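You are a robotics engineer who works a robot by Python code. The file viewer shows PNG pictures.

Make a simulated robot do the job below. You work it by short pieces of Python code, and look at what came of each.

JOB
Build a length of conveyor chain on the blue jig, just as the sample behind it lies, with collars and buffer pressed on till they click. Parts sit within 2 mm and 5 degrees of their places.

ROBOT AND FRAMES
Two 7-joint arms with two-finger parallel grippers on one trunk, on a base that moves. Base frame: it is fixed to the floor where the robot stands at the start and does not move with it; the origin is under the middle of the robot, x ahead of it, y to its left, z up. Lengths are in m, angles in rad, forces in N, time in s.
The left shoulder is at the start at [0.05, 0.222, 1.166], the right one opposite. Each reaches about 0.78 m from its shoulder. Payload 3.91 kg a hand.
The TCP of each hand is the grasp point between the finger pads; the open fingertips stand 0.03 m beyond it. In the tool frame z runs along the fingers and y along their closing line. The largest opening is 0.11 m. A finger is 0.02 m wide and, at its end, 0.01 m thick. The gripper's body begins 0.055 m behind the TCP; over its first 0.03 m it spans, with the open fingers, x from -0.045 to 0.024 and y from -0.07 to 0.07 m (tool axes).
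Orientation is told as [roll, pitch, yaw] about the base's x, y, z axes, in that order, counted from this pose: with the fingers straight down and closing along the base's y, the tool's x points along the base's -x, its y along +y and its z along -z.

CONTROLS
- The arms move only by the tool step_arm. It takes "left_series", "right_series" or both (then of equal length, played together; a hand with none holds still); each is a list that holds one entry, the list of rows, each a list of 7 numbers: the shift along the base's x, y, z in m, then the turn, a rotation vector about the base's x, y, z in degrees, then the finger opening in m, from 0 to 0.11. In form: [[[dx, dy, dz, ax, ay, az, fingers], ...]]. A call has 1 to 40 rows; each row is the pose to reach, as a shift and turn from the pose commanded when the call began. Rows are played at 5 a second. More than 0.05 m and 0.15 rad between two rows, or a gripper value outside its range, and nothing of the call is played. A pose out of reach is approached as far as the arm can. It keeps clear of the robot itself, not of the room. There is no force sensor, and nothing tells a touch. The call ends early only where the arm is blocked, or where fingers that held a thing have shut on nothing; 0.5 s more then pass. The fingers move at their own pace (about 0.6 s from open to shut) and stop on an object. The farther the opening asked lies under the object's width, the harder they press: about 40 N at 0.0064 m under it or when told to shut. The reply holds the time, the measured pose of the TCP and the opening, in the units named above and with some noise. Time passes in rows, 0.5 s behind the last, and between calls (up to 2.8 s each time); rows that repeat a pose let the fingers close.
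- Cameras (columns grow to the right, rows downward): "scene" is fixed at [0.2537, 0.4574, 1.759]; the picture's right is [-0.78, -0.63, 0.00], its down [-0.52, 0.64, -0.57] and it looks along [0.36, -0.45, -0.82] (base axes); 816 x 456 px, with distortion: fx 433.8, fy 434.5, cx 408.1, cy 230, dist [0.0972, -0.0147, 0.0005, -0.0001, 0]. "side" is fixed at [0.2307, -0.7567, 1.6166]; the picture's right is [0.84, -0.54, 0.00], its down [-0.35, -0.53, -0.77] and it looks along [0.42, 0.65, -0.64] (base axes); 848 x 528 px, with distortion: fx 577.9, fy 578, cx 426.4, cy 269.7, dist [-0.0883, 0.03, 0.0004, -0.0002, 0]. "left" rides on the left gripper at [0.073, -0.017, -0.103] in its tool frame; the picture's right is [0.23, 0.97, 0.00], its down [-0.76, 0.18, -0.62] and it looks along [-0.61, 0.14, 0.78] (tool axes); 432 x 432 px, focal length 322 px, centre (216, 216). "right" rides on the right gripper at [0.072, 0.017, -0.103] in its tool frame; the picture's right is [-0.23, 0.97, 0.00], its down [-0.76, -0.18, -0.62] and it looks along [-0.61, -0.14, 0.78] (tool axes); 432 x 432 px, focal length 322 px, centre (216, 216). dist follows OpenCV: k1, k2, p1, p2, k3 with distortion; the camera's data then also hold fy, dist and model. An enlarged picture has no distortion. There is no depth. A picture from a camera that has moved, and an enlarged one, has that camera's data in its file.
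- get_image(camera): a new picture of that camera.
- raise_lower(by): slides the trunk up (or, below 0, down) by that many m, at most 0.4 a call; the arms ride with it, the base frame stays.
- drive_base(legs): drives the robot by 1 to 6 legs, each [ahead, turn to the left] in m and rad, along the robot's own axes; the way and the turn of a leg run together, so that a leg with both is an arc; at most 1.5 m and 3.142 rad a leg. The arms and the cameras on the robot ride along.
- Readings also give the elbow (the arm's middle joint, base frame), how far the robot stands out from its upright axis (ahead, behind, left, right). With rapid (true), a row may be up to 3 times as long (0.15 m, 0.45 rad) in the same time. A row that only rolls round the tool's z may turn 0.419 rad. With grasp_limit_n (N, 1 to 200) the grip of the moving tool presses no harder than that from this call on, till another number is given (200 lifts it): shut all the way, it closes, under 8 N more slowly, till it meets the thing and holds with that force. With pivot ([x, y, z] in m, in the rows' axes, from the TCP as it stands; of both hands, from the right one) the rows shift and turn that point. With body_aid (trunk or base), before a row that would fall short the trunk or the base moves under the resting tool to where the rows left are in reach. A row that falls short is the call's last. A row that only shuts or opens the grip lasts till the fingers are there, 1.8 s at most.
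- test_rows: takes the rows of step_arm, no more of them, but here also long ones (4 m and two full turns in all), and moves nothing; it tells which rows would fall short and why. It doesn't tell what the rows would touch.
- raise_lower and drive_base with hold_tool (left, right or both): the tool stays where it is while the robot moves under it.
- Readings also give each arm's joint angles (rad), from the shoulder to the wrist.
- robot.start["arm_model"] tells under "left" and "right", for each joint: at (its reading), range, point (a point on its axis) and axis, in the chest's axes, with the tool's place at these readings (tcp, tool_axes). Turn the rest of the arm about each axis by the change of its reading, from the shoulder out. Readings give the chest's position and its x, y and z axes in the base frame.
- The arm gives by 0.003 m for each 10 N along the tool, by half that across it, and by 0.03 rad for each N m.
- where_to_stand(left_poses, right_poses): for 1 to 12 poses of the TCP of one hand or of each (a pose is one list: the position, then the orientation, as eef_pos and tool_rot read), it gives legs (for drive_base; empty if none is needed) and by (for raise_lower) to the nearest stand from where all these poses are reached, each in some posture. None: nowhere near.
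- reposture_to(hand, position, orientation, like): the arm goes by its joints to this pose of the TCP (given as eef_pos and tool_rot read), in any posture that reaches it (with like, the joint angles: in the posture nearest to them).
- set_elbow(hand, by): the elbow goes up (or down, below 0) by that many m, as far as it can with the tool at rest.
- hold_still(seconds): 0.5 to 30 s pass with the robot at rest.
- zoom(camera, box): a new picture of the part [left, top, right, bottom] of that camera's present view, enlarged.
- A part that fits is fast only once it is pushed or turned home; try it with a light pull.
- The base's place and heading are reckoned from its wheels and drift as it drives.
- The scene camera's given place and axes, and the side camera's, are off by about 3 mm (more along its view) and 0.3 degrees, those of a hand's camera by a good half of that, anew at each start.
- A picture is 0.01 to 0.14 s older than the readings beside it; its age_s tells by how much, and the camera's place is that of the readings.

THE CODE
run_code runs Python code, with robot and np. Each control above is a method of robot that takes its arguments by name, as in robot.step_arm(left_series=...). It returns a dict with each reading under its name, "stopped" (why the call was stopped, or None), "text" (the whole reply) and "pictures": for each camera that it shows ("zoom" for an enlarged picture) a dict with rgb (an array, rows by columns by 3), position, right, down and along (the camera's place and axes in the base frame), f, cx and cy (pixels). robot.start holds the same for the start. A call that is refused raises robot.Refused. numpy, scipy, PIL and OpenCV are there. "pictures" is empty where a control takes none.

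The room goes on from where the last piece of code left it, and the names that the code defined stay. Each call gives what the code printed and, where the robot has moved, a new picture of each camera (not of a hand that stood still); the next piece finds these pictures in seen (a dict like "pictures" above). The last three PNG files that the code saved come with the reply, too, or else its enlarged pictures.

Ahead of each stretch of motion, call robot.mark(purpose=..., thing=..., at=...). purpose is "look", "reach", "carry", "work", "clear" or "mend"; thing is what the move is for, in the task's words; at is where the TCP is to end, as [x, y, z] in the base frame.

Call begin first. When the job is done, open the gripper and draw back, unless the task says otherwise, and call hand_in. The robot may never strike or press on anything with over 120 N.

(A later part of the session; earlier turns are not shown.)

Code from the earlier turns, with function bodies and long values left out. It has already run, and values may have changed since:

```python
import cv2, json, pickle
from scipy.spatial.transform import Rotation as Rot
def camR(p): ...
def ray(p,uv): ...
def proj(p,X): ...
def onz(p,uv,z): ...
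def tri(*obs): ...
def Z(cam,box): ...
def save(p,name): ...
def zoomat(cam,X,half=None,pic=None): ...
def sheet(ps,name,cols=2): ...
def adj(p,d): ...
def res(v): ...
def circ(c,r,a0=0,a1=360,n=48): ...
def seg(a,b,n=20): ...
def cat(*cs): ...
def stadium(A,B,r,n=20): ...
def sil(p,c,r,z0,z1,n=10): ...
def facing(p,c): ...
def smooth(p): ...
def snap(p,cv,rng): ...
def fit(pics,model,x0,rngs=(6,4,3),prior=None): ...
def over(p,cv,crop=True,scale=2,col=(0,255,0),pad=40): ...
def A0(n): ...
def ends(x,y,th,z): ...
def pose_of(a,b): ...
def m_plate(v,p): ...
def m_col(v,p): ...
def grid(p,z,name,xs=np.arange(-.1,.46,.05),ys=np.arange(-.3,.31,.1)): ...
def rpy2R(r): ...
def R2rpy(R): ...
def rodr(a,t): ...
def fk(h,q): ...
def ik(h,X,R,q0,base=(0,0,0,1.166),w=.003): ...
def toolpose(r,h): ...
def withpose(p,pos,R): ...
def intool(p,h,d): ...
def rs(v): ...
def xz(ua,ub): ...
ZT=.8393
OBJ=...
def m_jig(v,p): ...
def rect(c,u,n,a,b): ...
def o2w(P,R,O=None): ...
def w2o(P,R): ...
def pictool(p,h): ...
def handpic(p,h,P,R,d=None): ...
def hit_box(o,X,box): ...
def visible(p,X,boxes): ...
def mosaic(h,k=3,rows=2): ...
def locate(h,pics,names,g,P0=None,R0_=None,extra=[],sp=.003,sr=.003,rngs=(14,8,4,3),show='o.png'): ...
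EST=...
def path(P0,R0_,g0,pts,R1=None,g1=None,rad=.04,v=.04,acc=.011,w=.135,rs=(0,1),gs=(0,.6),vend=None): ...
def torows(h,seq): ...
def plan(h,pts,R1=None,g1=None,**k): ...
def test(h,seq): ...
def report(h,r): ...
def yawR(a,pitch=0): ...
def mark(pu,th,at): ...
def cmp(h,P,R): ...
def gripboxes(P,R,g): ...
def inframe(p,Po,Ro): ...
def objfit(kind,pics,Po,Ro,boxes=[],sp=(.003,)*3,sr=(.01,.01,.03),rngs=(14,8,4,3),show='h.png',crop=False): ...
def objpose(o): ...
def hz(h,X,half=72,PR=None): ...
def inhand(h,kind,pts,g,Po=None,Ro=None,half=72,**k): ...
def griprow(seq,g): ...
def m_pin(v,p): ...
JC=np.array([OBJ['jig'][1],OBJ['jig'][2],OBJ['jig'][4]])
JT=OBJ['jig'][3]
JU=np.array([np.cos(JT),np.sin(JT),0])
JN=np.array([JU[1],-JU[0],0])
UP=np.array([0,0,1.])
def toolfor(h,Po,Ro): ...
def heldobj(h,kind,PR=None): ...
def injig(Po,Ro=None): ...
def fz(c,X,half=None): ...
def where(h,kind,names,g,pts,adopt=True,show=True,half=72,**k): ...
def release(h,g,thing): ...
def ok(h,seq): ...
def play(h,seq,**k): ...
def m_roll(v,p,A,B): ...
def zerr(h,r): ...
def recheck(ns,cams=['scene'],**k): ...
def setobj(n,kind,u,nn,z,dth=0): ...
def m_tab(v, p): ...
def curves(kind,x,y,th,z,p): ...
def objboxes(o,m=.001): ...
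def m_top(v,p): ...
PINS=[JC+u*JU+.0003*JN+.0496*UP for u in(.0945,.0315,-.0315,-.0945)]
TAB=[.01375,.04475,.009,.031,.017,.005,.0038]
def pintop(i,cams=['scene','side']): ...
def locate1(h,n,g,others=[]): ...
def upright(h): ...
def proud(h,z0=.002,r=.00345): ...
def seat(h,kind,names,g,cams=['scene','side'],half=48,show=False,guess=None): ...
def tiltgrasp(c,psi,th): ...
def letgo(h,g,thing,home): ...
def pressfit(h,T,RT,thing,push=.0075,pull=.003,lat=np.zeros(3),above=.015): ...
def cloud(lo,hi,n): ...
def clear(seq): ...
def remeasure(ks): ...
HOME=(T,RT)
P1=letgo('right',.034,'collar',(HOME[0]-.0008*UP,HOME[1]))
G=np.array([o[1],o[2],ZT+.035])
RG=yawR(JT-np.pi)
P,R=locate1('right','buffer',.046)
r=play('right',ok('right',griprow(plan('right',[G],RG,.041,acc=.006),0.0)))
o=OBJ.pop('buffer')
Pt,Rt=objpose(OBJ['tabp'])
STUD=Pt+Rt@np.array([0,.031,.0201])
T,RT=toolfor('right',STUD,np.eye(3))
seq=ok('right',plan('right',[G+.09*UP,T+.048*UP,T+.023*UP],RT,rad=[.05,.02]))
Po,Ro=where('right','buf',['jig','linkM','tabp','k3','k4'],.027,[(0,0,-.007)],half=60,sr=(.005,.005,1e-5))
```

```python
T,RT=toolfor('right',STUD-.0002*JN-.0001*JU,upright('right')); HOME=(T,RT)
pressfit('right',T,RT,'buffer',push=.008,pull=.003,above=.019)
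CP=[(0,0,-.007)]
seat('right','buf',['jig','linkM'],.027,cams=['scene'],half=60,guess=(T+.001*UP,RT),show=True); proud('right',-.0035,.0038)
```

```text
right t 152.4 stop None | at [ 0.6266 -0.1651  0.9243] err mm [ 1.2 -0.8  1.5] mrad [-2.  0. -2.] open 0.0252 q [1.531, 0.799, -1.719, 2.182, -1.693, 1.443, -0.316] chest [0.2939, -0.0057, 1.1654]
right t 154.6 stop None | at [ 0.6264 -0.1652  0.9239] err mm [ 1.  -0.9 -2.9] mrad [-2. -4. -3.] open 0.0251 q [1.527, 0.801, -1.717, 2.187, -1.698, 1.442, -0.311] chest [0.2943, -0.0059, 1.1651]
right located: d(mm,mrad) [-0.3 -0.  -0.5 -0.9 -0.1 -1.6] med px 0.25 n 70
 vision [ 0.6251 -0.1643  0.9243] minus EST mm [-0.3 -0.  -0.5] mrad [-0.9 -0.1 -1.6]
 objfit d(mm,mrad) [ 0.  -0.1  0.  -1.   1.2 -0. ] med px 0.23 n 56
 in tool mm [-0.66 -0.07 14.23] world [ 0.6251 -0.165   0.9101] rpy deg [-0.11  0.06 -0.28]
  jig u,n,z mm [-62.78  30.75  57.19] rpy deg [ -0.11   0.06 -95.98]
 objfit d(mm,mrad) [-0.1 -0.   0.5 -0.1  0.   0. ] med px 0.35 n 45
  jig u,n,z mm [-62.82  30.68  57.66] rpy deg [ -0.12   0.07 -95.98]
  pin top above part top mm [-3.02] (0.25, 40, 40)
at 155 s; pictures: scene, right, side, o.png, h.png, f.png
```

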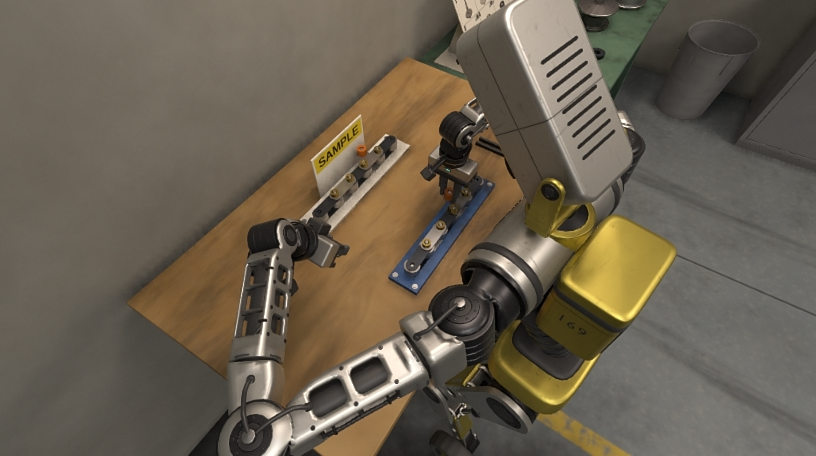

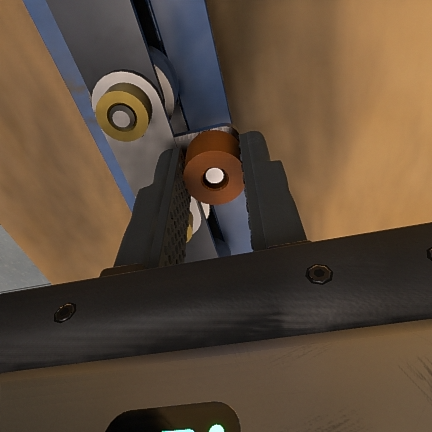

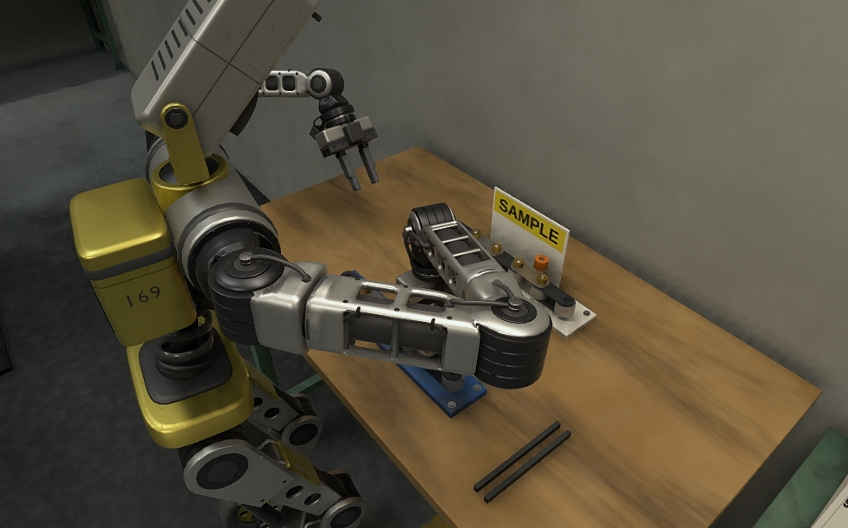

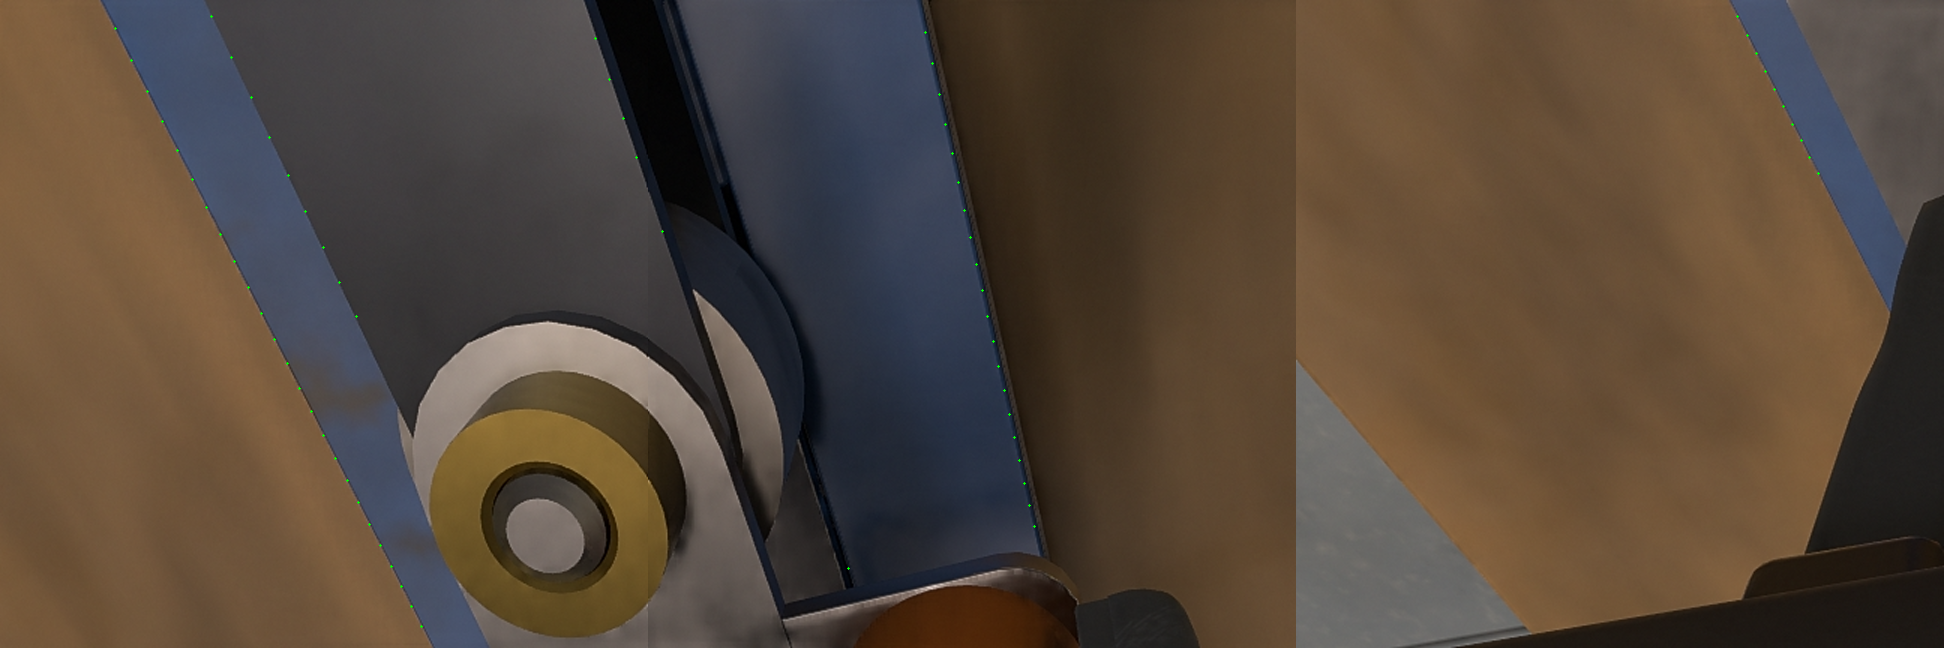

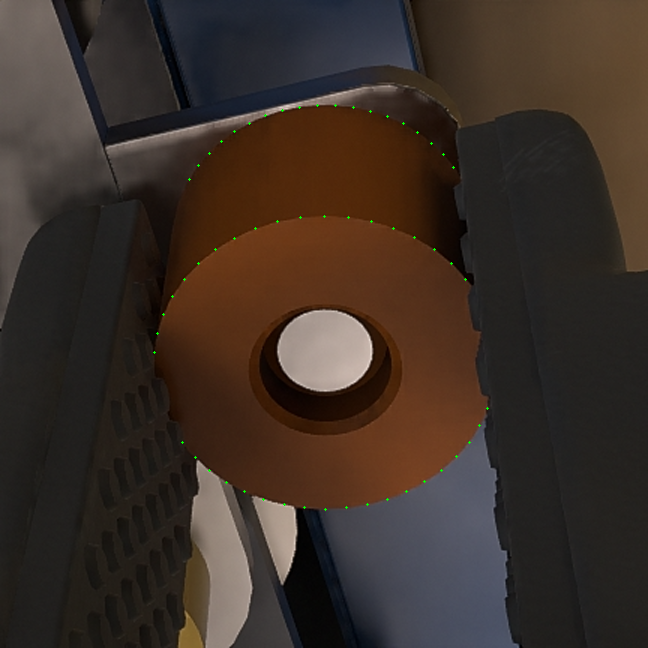

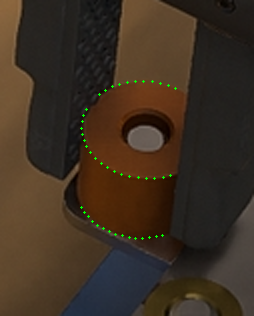

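```python
P1=letgo('right',.04,'buffer',(HOME[0]-.0006*UP,HOME[1]))
PK=np.array([.64,-.50,.98])
seq=ok('right',plan('right',[P1+.055*UP,PK],g1=.07,rad=.028,gs=(.2,.8)))
mark('clear','buffer',PK); play('right',seq)
OBJ['buf']=['buf',STUD[0],STUD[1],0,STUD[2]]
for i in range(4): pintop(i)
for n in ['linkL','linkM','linkR','plate','tabp','k1','k2','k3','k4','buf']:
    Po,Ro=objpose(OBJ[n]); print(n,end=''); rnd=OBJ[n][0] in('col','buf')
    injig(*objfit(OBJ[n][0],[fz(c,Po) for c in('scene','side')],Po,Ro,sum([objboxes(o) for m,o in OBJ.items() if m!=n and o[4]>OBJ[n][4]+.001],[]),sp=(.002,)*3,sr=(.02,.02,1e-5 if rnd else .03),rngs=(5,3),show=None))
Cc=JC+.03*UP
save(zoomat('scene',(Cc+np.array([.867,-.0775,.88]))/2,85),'e1.png'); save(zoomat('side',(Cc+np.array([.867,-.0775,.88]))/2,115),'e2.png')
sheet([zoomat(c,JC+u*JU+.025*UP) for u in(.08,-.08) for c in('scene','side')],'e3.png')
```

```text
right t 155.3 stop None | at [ 0.6256 -0.1648  0.9237] err mm [ 0.2 -0.5 -0.3] mrad [-2. -4. -2.] open 0.0401 q [1.527, 0.805, -1.716, 2.189, -1.698, 1.443, -0.312] chest [0.294, -0.0057, 1.1654]
 wrist dist 0.293..0.408 13 rows: every row is in reach
right t 158.4 stop None | at [ 0.6399 -0.5008  0.9803] err mm [-0.1 -0.8  0.3] mrad [ 5.  5. -0.] open 0.0693 q [1.578, 1.525, -1.562, 1.724, -1.56, 1.592, -1.51] chest [0.294, -0.0057, 1.1653]
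pin 1 (0.71, 102, 124)  jig u,n,z mm [94.86  0.18 49.76]
pin 2 (0.63, 103, 124)  jig u,n,z mm [31.85 -0.58 49.84]
pin 3 (0.62, 102, 124)  jig u,n,z mm [-31.41  -0.35  49.75]
pin 4 (0.62, 103, 124)  jig u,n,z mm [-94.45  -0.25  49.65]
linkL objfit d(mm,mrad) [ 0.1 -0.  -0.1  3.7  5.9  3.9] med px 0.44 n 188
  jig u,n,z mm [126.01   0.14  32.37] rpy deg [ 0.31 -0.25 -0.08]
linkM objfit d(mm,mrad) [ 0.3  0.  -1.   0.8 -3.2 -1.8] med px 0.2 n 37
  jig u,n,z mm [ 0.33  0.18 31.55] rpy deg [-0.19 -0.03  0.18]
linkR objfit d(mm,mrad) [-0.1 -0.  -0.2 -6.  -5.1 -1.3] med px 0.28 n 191
  jig u,n,z mm [-125.73    0.11   32.33] rpy deg [-0.25  0.37  0.1 ]
plate objfit d(mm,mrad) [ 0.  -0.1 -0.   0.5 -3.4  2.4] med px 0.45 n 106
  jig u,n,z mm [63.33 -0.36 36.55] rpy deg [-0.2  -0.01  0.05]
tabp objfit d(mm,mrad) [ -0.7  -0.7  -0.1   2.7 -10.4  -1.7] med px 0.52 n 118
  jig u,n,z mm [-63.24  -0.54  36.48] rpy deg [   0.61    0.09 -179.9 ]
k1 objfit d(mm,mrad) [ 0.  -0.1  0.1 -5.3  5.  -0. ] med px 0.42 n 216
  jig u,n,z mm [94.75  0.18 48.01] rpy deg [ -0.3    0.29 -95.71]
k2 objfit d(mm,mrad) [-0.  -0.1  0.1 -2.2  5.7 -0. ] med px 0.45 n 229
  jig u,n,z mm [31.75 -0.66 47.96] rpy deg [ -0.12   0.33 -95.7 ]
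k3 objfit d(mm,mrad) [-0.2 -0.3 -0.   1.2  1.9 -0. ] med px 0.43 n 227
  jig u,n,z mm [-31.6   -0.41  47.9 ] rpy deg [  0.07   0.11 -95.7 ]
k4 objfit d(mm,mrad) [-0.4 -0.4 -0.  -1.6  3.3 -0. ] med px 0.39 n 229
  jig u,n,z mm [-94.58  -0.28  47.88] rpy deg [ -0.09   0.19 -95.7 ]
buf objfit d(mm,mrad) [-0.7 -0.9  1.2 -2.1  0.3 -0. ] med px 0.29 n 136
  jig u,n,z mm [-63.34  30.43  57.86] rpy deg [ -0.12   0.02 -95.7 ]
at 158 s; pictures: scene, right, side, e1.png, e2.png, e3.png
```

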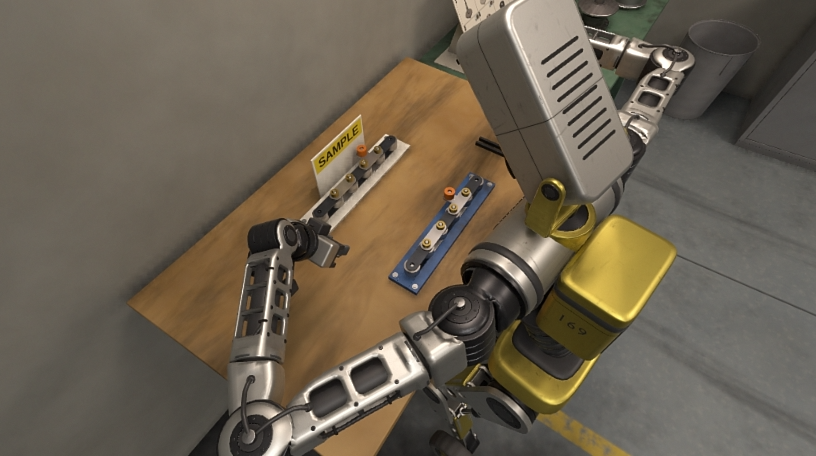

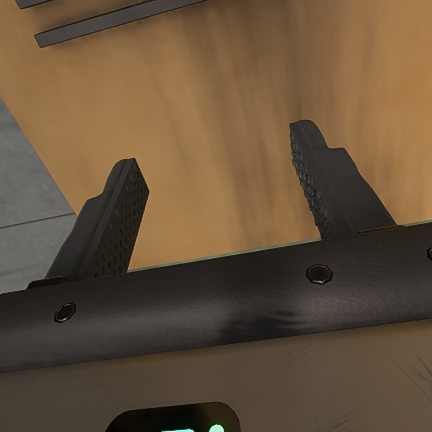

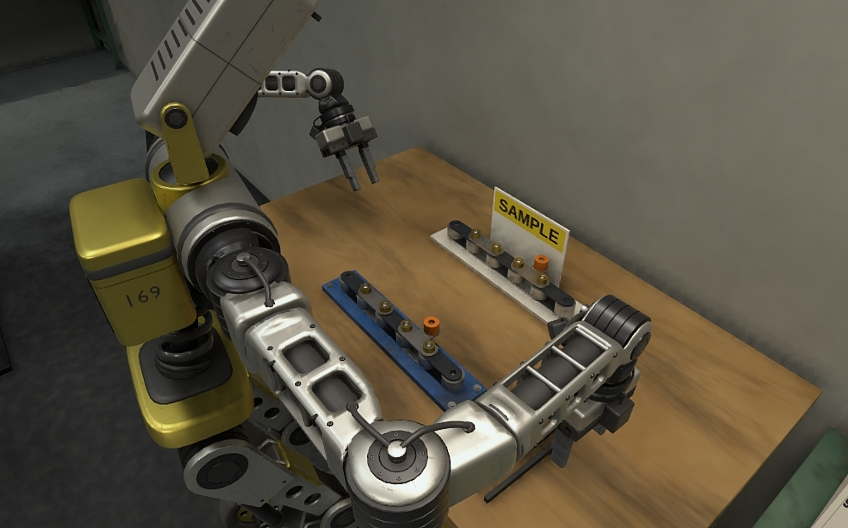

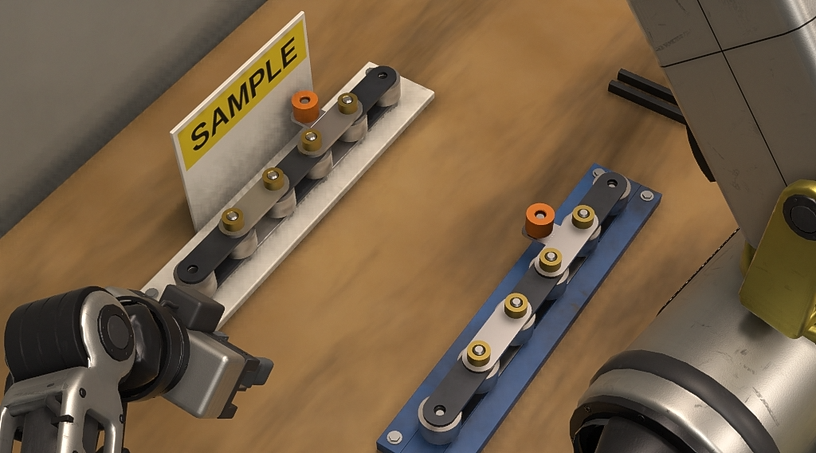

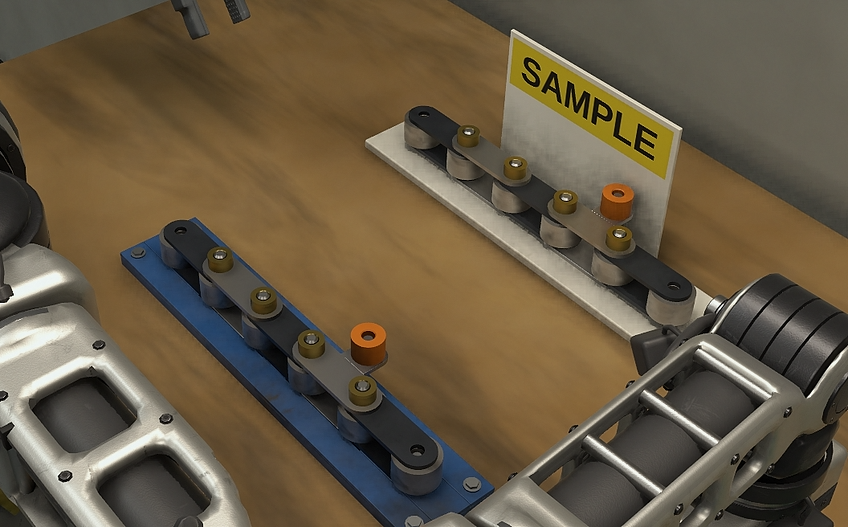

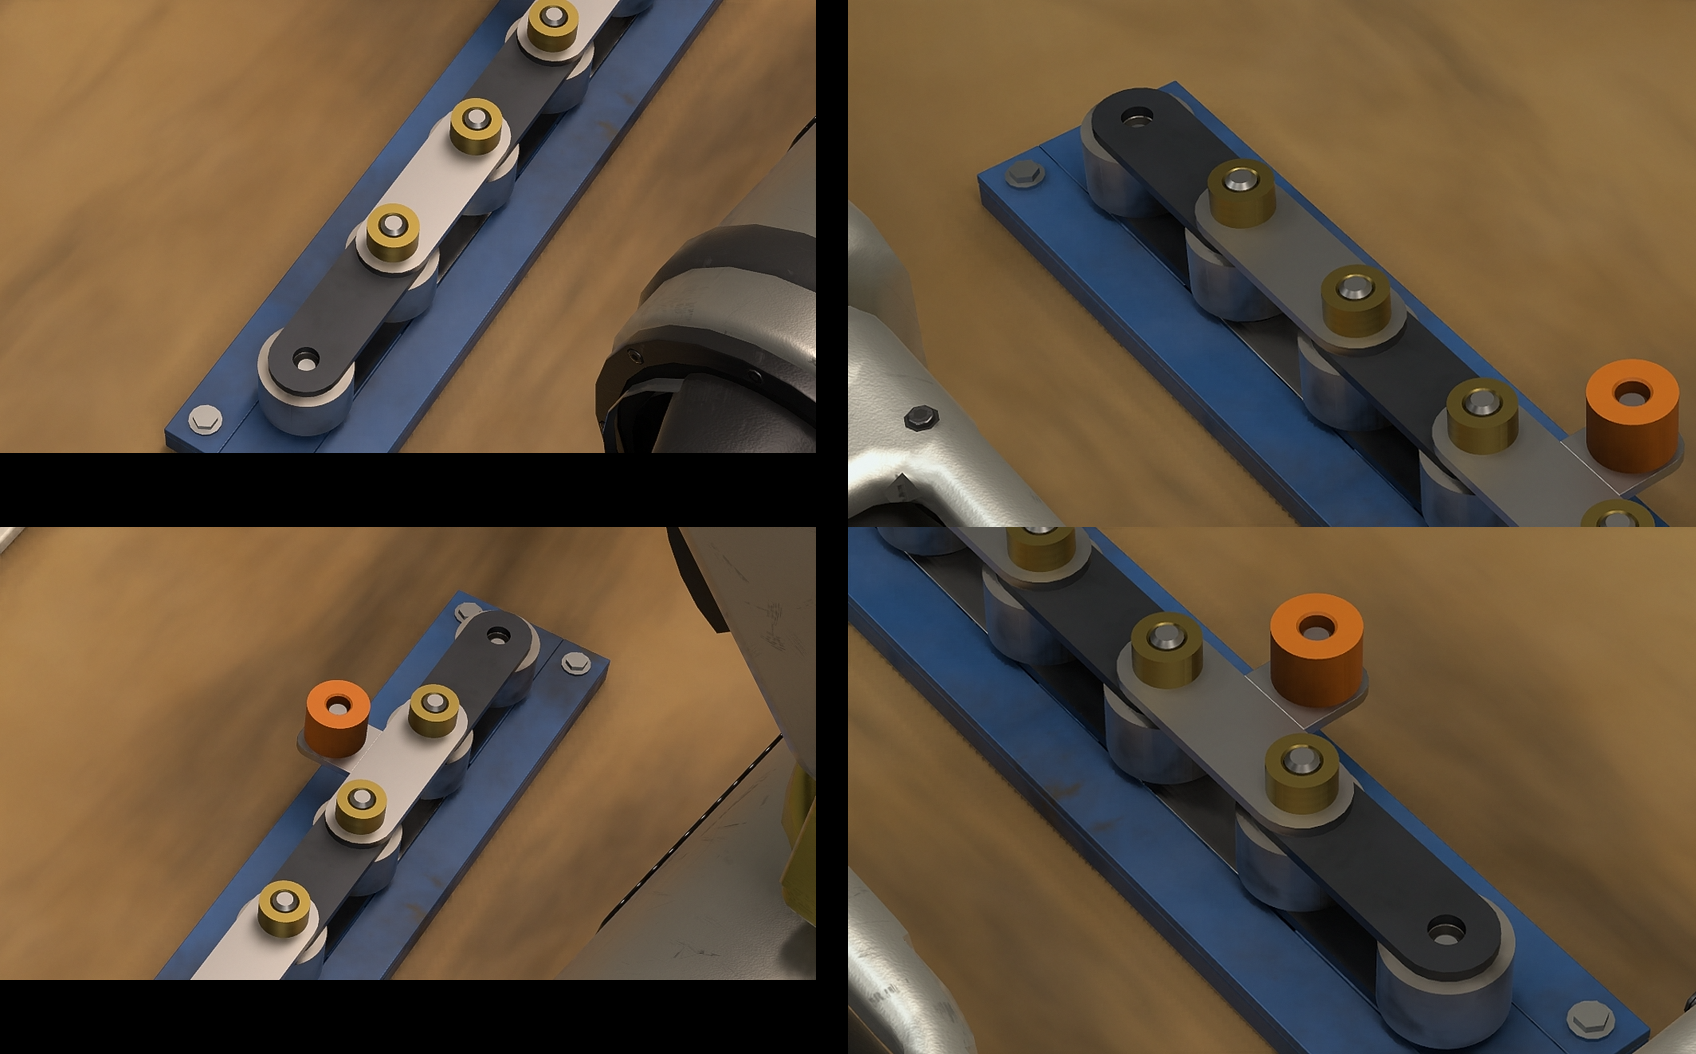

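```python
out=[]
for name,X in [('mine',STUD+.001*UP),('sample',np.array([.9038,-.1373,.9094]))]:
    ps=[fz(c,X-.012*UP) for c in('scene','side')]
    top,q=fit(ps,lambda v,p:circ(v[:3],v[3]),[*X,.0135],rngs=(6,4,3)); print(name,'top',top*1000,q)
    bot,q=fit(ps,lambda v,p:circ([top[0],top[1],v[0]],.0135,facing(p,top)-60,facing(p,top)+60,30),[top[2]-.02],rngs=(4,3)); print(' height',(top[2]-bot)*1000,q)
    ms=lambda v,p:circ([top[0],top[1],v[0]],.0038,facing(p,top)+110,facing(p,top)+250,20)
    for p in ps:
        st,q=fit([p],ms,[top[2]-.0033],rngs=(3,2)); print(' stud below top',(top[2]-st)*1000,q)
    c=top[:3]-.031*JN-.0203*UP
    def mt(q):
        w,e,rc=TAB[:3]; return cat(stadium(*ends(0,0,0,0),.015),seg([w,.016,0],[w,e-rc,0],12),seg([-w,.016,0],[-w,e-rc,0],12))
    bx=objboxes(['buf',*top[:2],JT,top[2]])+sum([objboxes(['col',*(c+s*.0315*JU)[:2],JT,c[2]+.011]) for s in(-1,1)],[])
    Po,Ro=objfit(mt,ps,c,rodr(UP,JT-np.pi),bx,sr=(.05,.05,.05),rngs=(5,3,2),show=None)
    print(' plate',Po*1000,Rot.from_matrix(Ro).as_euler('xyz',degrees=True),'buffer in plate frame',Ro.T@(top[:3]-Po)*1000)
    for p in ps:
        u,v=proj(p,X-.012*UP-.01*JN)[0].astype(int); out.append(cv2.resize(p['rgb'][v-110:v+110,u-120:u+120],None,fx=3.5,fy=3.5,interpolation=cv2.INTER_CUBIC))
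sheet(out,'cmp.png')
```

```text
mine top [ 624.8438 -165.5648  910.7259   13.5028] (0.26, 96, 96)
 height [20.1631] (0.26, 59, 60)
 stud below top [4.0687] (0.22, 20, 20)
 stud below top [4.3453] (0.32, 20, 20)
 objfit d(mm,mrad) [ -0.    0.2  -1.1   2.2 -13.2   2.9] med px 0.45 n 118
 plate [ 593.99   -168.4936  889.3457] [  0.7631   0.0477 -84.1281] buffer in plate frame [ 0.2252 31.2736 20.9658]
sample top [ 903.8869 -137.2232  909.3913   13.5074] (0.13, 96, 96)
 height [20.1145] (0.26, 59, 60)
 stud below top [3.0323] (0.25, 20, 20)
 stud below top [3.0842] (0.24, 20, 20)
 objfit d(mm,mrad) [  0.1   0.1   0.4   3.  -20.4  -1. ] med px 0.24 n 94
 plate [ 873.1716 -140.2462  889.4461] [  1.1804   0.057  -84.3516] buffer in plate frame [-0.0051 31.2681 19.3051]
at 158 s; pictures: cmp.png
```

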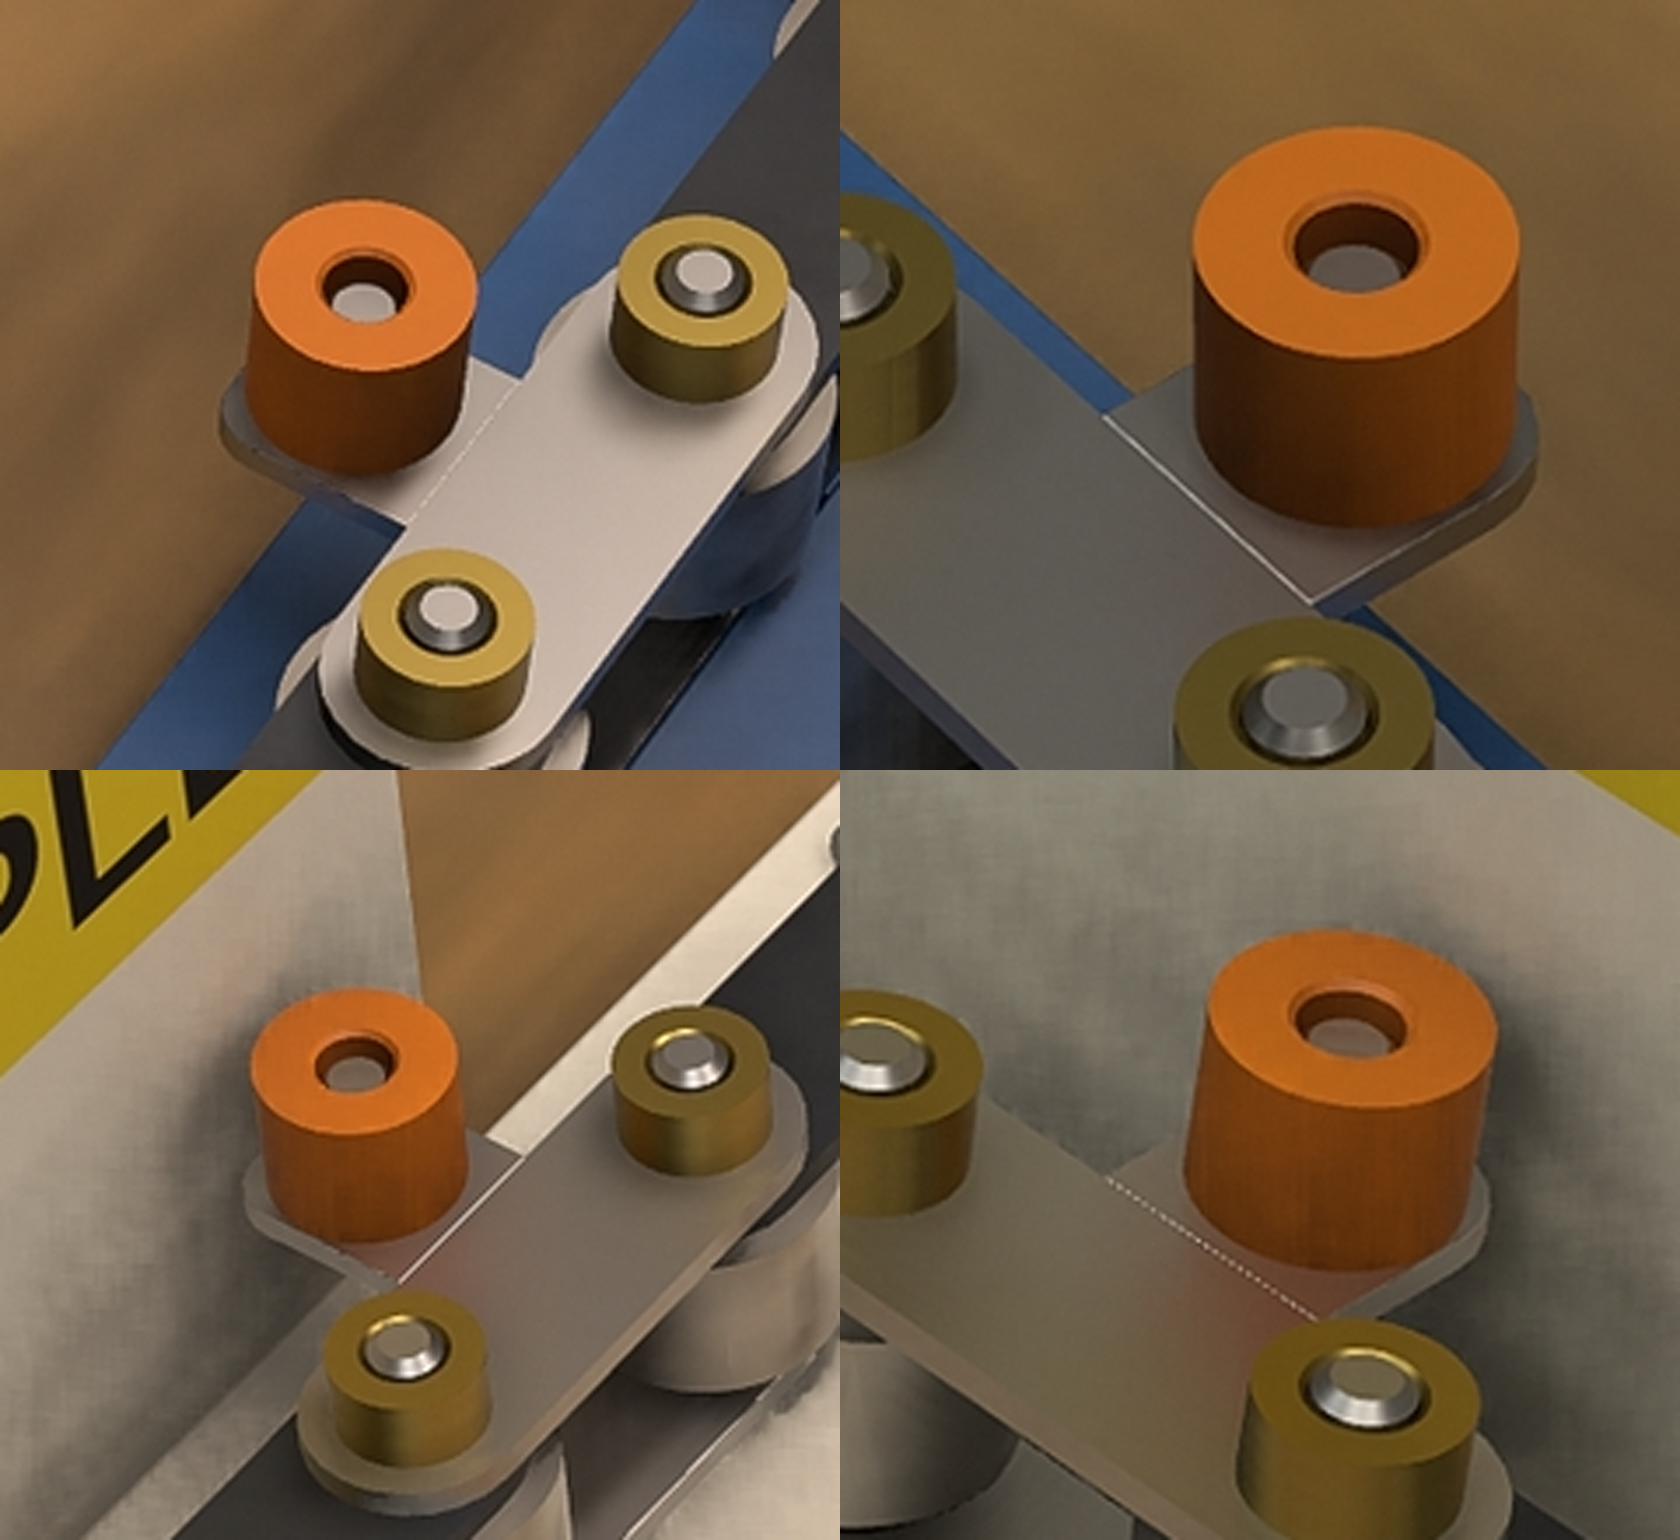

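```python
OBJ['buf']=['buf',.62484,-.16556,0,.91073]
setobj('tabp','tabp',-63.2,-.5,36.5,-179.87); setobj('k3','col',-31.55,-.38,47.9); setobj('k4','col',-94.55,-.27,47.9)
B=objpose(OBJ['buf'])[0]; G=B+.0145*UP; RG=yawR(JT-np.pi)
seq=ok('right',plan('right',[G+.052*UP,G+.026*UP],RG,.042,rad=.025))
mark('mend','buffer',G); play('right',seq)
pics=mosaic('right'); P,R=locate('right',pics,['jig','linkM','tabp','k3','k4'],.042,*EST['right']); cmp('right',P,R)
EST['right']=(P,R)
injig(*inhand('right','buf',CP,.042,*objpose(OBJ['buf']),half=54,sr=(.02,.02,1e-5))); proud('right',-.004,.0038)
```

```text
wrist dist 0.293..0.404 13 rows: every row is in reach
right t 161.4 stop None | at [ 0.6252 -0.1654  0.9495] err mm [ 0.4  0.1 -1.7] mrad [-2.  4. -3.] open 0.0422 q [1.593, 0.81, -1.686, 2.201, -1.614, 1.485, -0.316] chest [0.294, -0.0058, 1.1653]
right located: d(mm,mrad) [-0.9 -1.   0.8 -1.1 -0.4 -4.8] med px 0.26 n 234
 vision [ 0.624  -0.1665  0.952 ] minus EST mm [-0.9 -1.   0.8] mrad [-1.1 -0.4 -4.8]
 objfit d(mm,mrad) [ 0.1  0.1  0.5  1.6 -4.6 -0. ] med px 0.16 n 68
 in tool mm [ 1.01  1.08 40.82] world [ 0.6249 -0.1655  0.9112] rpy deg [ 0.09 -0.26 -0.  ]
  jig u,n,z mm [-63.24  30.57  58.31] rpy deg [  0.09  -0.26 -95.7 ]
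  pin top above part top mm [-4.19] (0.76, 40, 40)
at 161 s; pictures: scene, right, side, o.png, h.png
```

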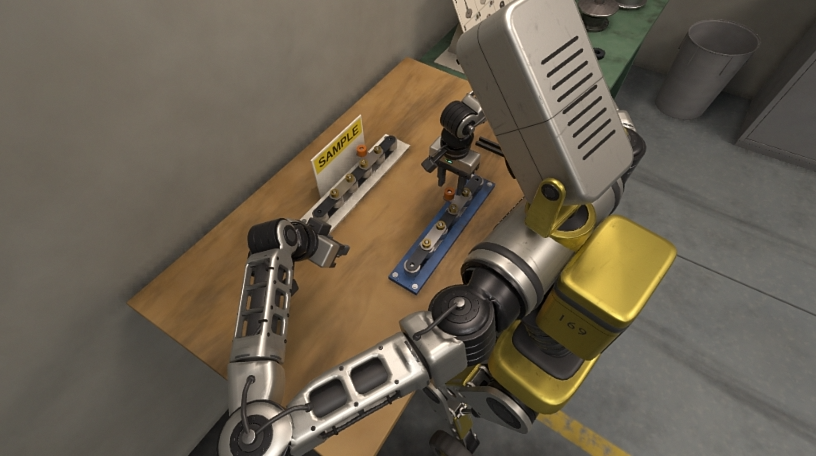

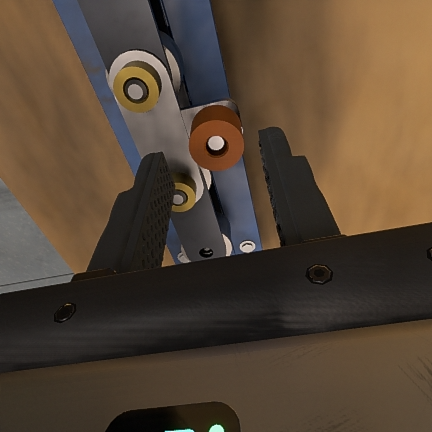

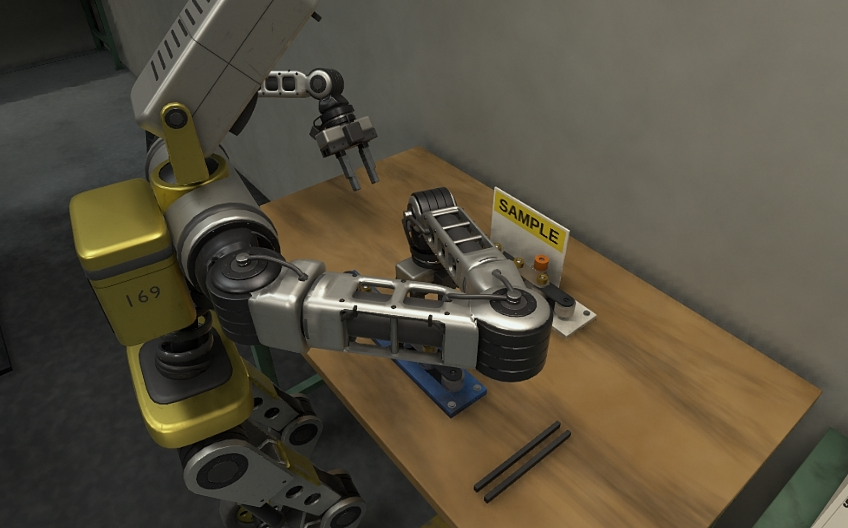

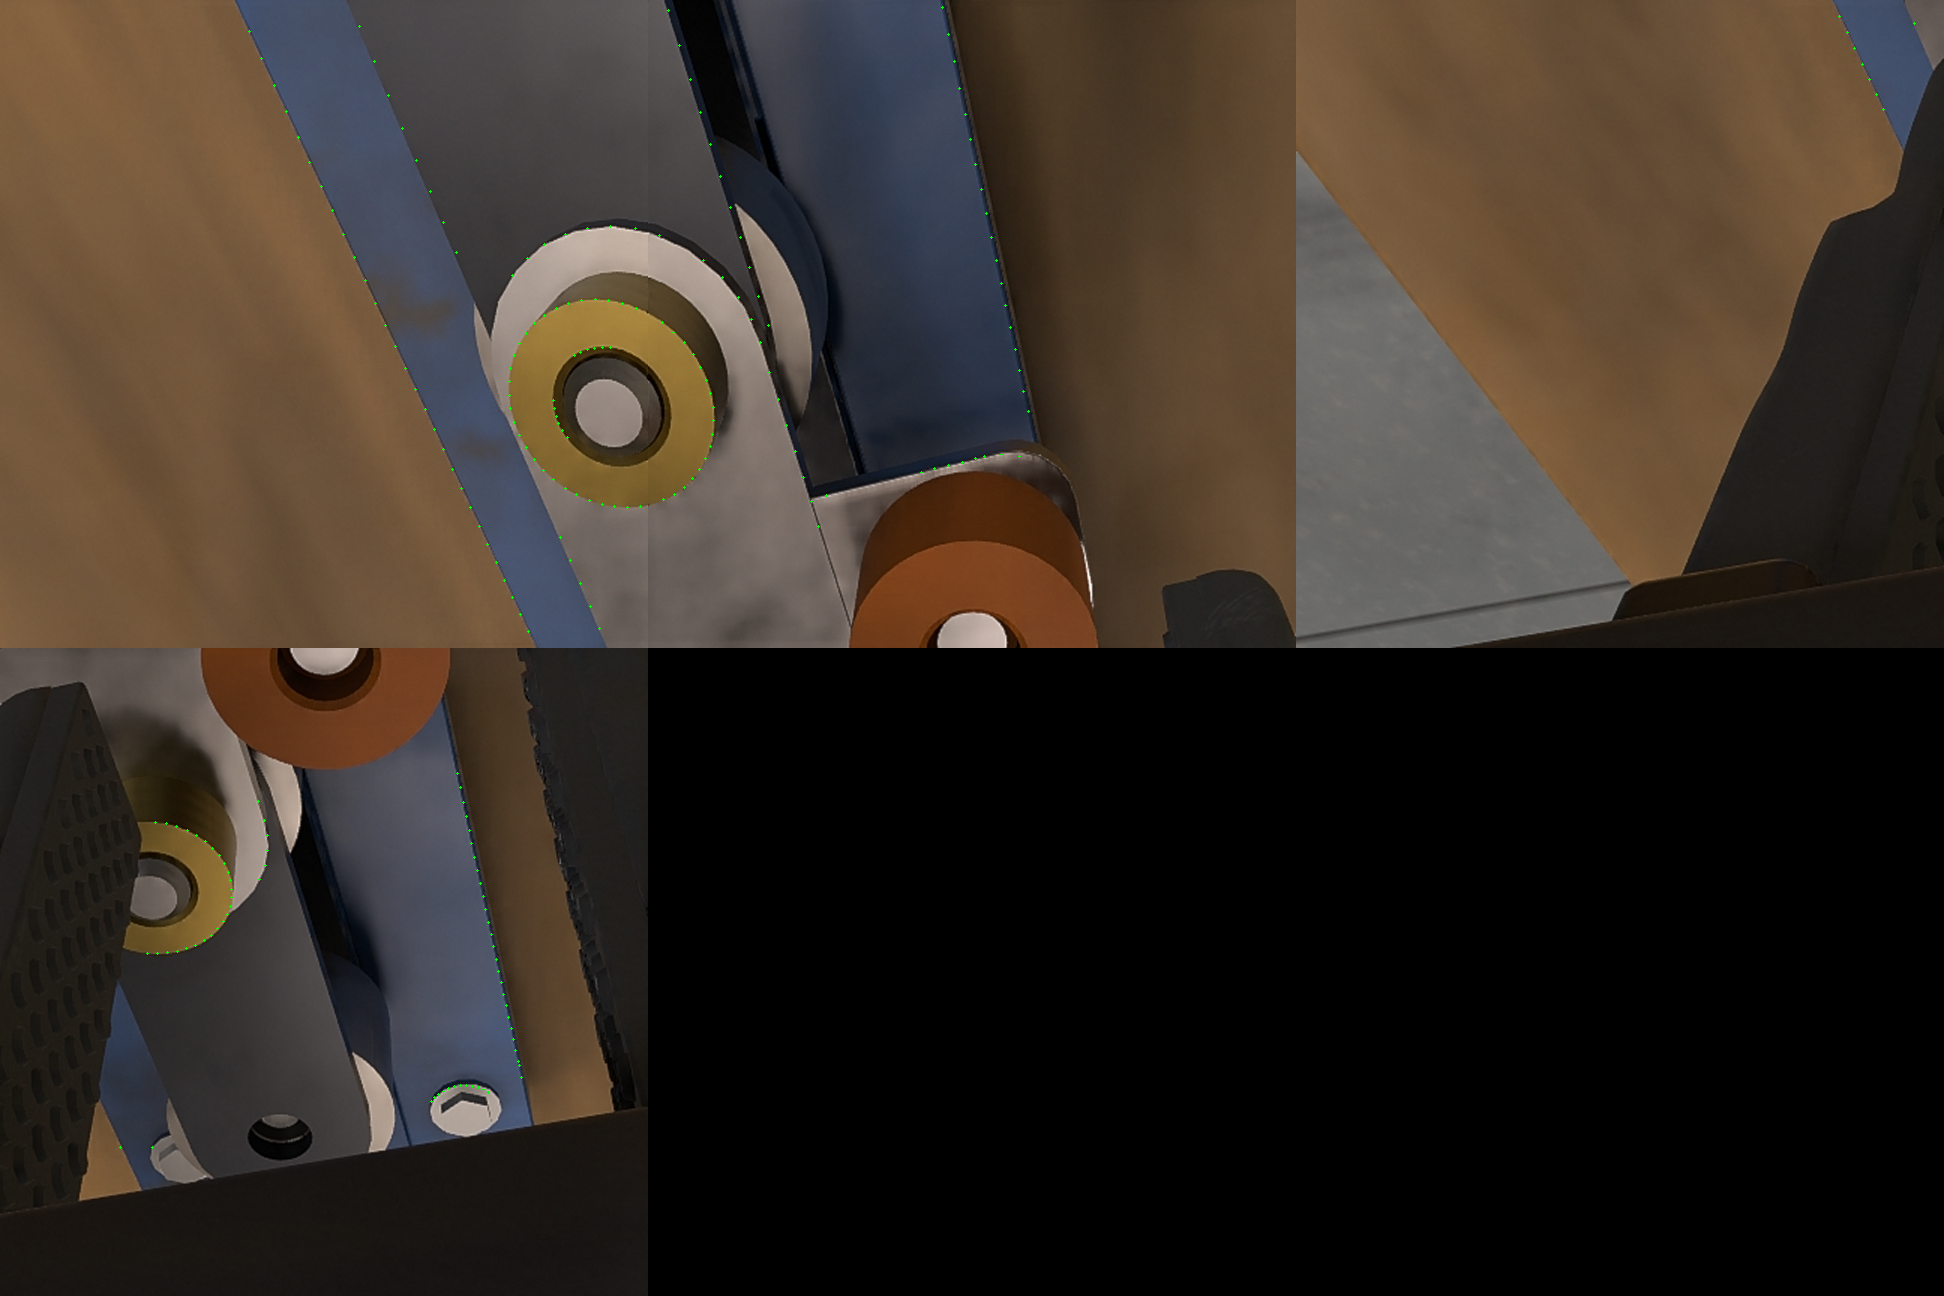

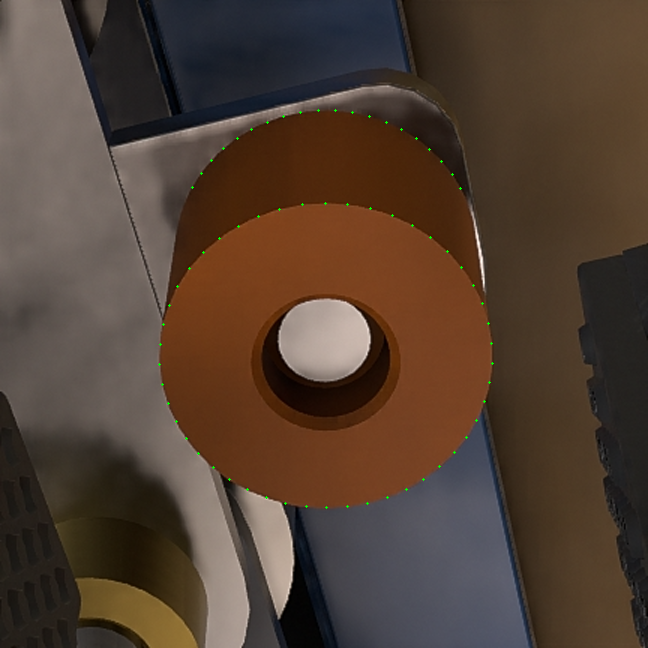

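```python
r=play('right',griprow(plan('right',[G+.02*UP,G],RG,.041,acc=.005,rad=.003,rs=(0,.3)),0.0)); assert .023<r['right_opening']<.029
o=OBJ.pop('buf'); inhand('right','buf',CP,.027,*objpose(o),half=60,sr=(.01,.01,1e-5),show=None); proud('right',-.004,.0038)
seat('right','buf',['jig','linkM','k3'],.027,cams=[],half=60)
r=play('right',plan('right',[G+.003*UP],v=.002,acc=.002))
seat('right','buf',['jig','linkM','k3'],.027,cams=['scene'],half=60,guess=(G+.002*UP,RG)); proud('right',-.005,.0038)
```

```text
right t 163.2 stop None | at [ 0.6262 -0.1645  0.9228] err mm [ 1.4  1.  -2.4] mrad [-3.  4.  3.] open 0.0252 q [1.534, 0.798, -1.723, 2.185, -1.693, 1.443, -0.319] chest [0.294, -0.0058, 1.1653]
 objfit d(mm,mrad) [-0.  -0.6  0.8  2.9 -0.5  0. ] med px 0.24 n 53
 in tool mm [-0.6  -0.1  13.68] world [ 0.6248 -0.1662  0.9116] rpy deg [ 0.17 -0.03 -0.  ]
  pin top above part top mm [-3.49] (1.01, 24, 40)
right located: d(mm,mrad) [-0.4  0.5 -0.4  0.5 -0.5  1. ] med px 0.26 n 133
 vision [ 0.6244 -0.165   0.9248] minus EST mm [-0.4  0.5 -0.4] mrad [ 0.5 -0.5  1. ]
 objfit d(mm,mrad) [ 0.  -0.  -0.   1.1 -0.6 -0. ] med px 0.22 n 53
 in tool mm [-0.61 -0.09 13.69] world [ 0.6244 -0.1656  0.9112] rpy deg [ 0.26 -0.09  0.06]
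  jig u,n,z mm [-63.34  30.01  58.27] rpy deg [  0.26  -0.09 -95.65]
right t 164.1 stop None | at [ 0.6248 -0.1643  0.9275] err mm [-0.   1.2 -0.7] mrad [-3.  4.  3.] open 0.0252 q [1.539, 0.798, -1.717, 2.187, -1.686, 1.449, -0.319] chest [0.294, -0.0058, 1.1653]
right located: d(mm,mrad) [-0.5  0.6  0.7  0.6 -0.4  1.1] med px 0.26 n 131
 vision [ 0.6244 -0.165   0.9279] minus EST mm [-0.5  0.6  0.7] mrad [ 0.6 -0.4  1.1]
 objfit d(mm,mrad) [ 0.   0.   0.1 -0.3 -1.3 -0. ] med px 0.22 n 57
 in tool mm [-0.59 -0.09 13.63] world [ 0.6244 -0.1656  0.9143] rpy deg [ 0.26 -0.16  0.07]
  jig u,n,z mm [-63.28  29.97  61.38] rpy deg [  0.26  -0.16 -95.64]
 objfit d(mm,mrad) [ 0.   0.  -0.3 -0.   0.   0. ] med px 0.25 n 45
  jig u,n,z mm [-63.26  30.01  61.05] rpy deg [  0.25  -0.16 -95.64]
  pin top above part top mm [-3.49] (0.91, 15, 40)
at 164 s; pictures: scene, right, side, h.png, f.png
```

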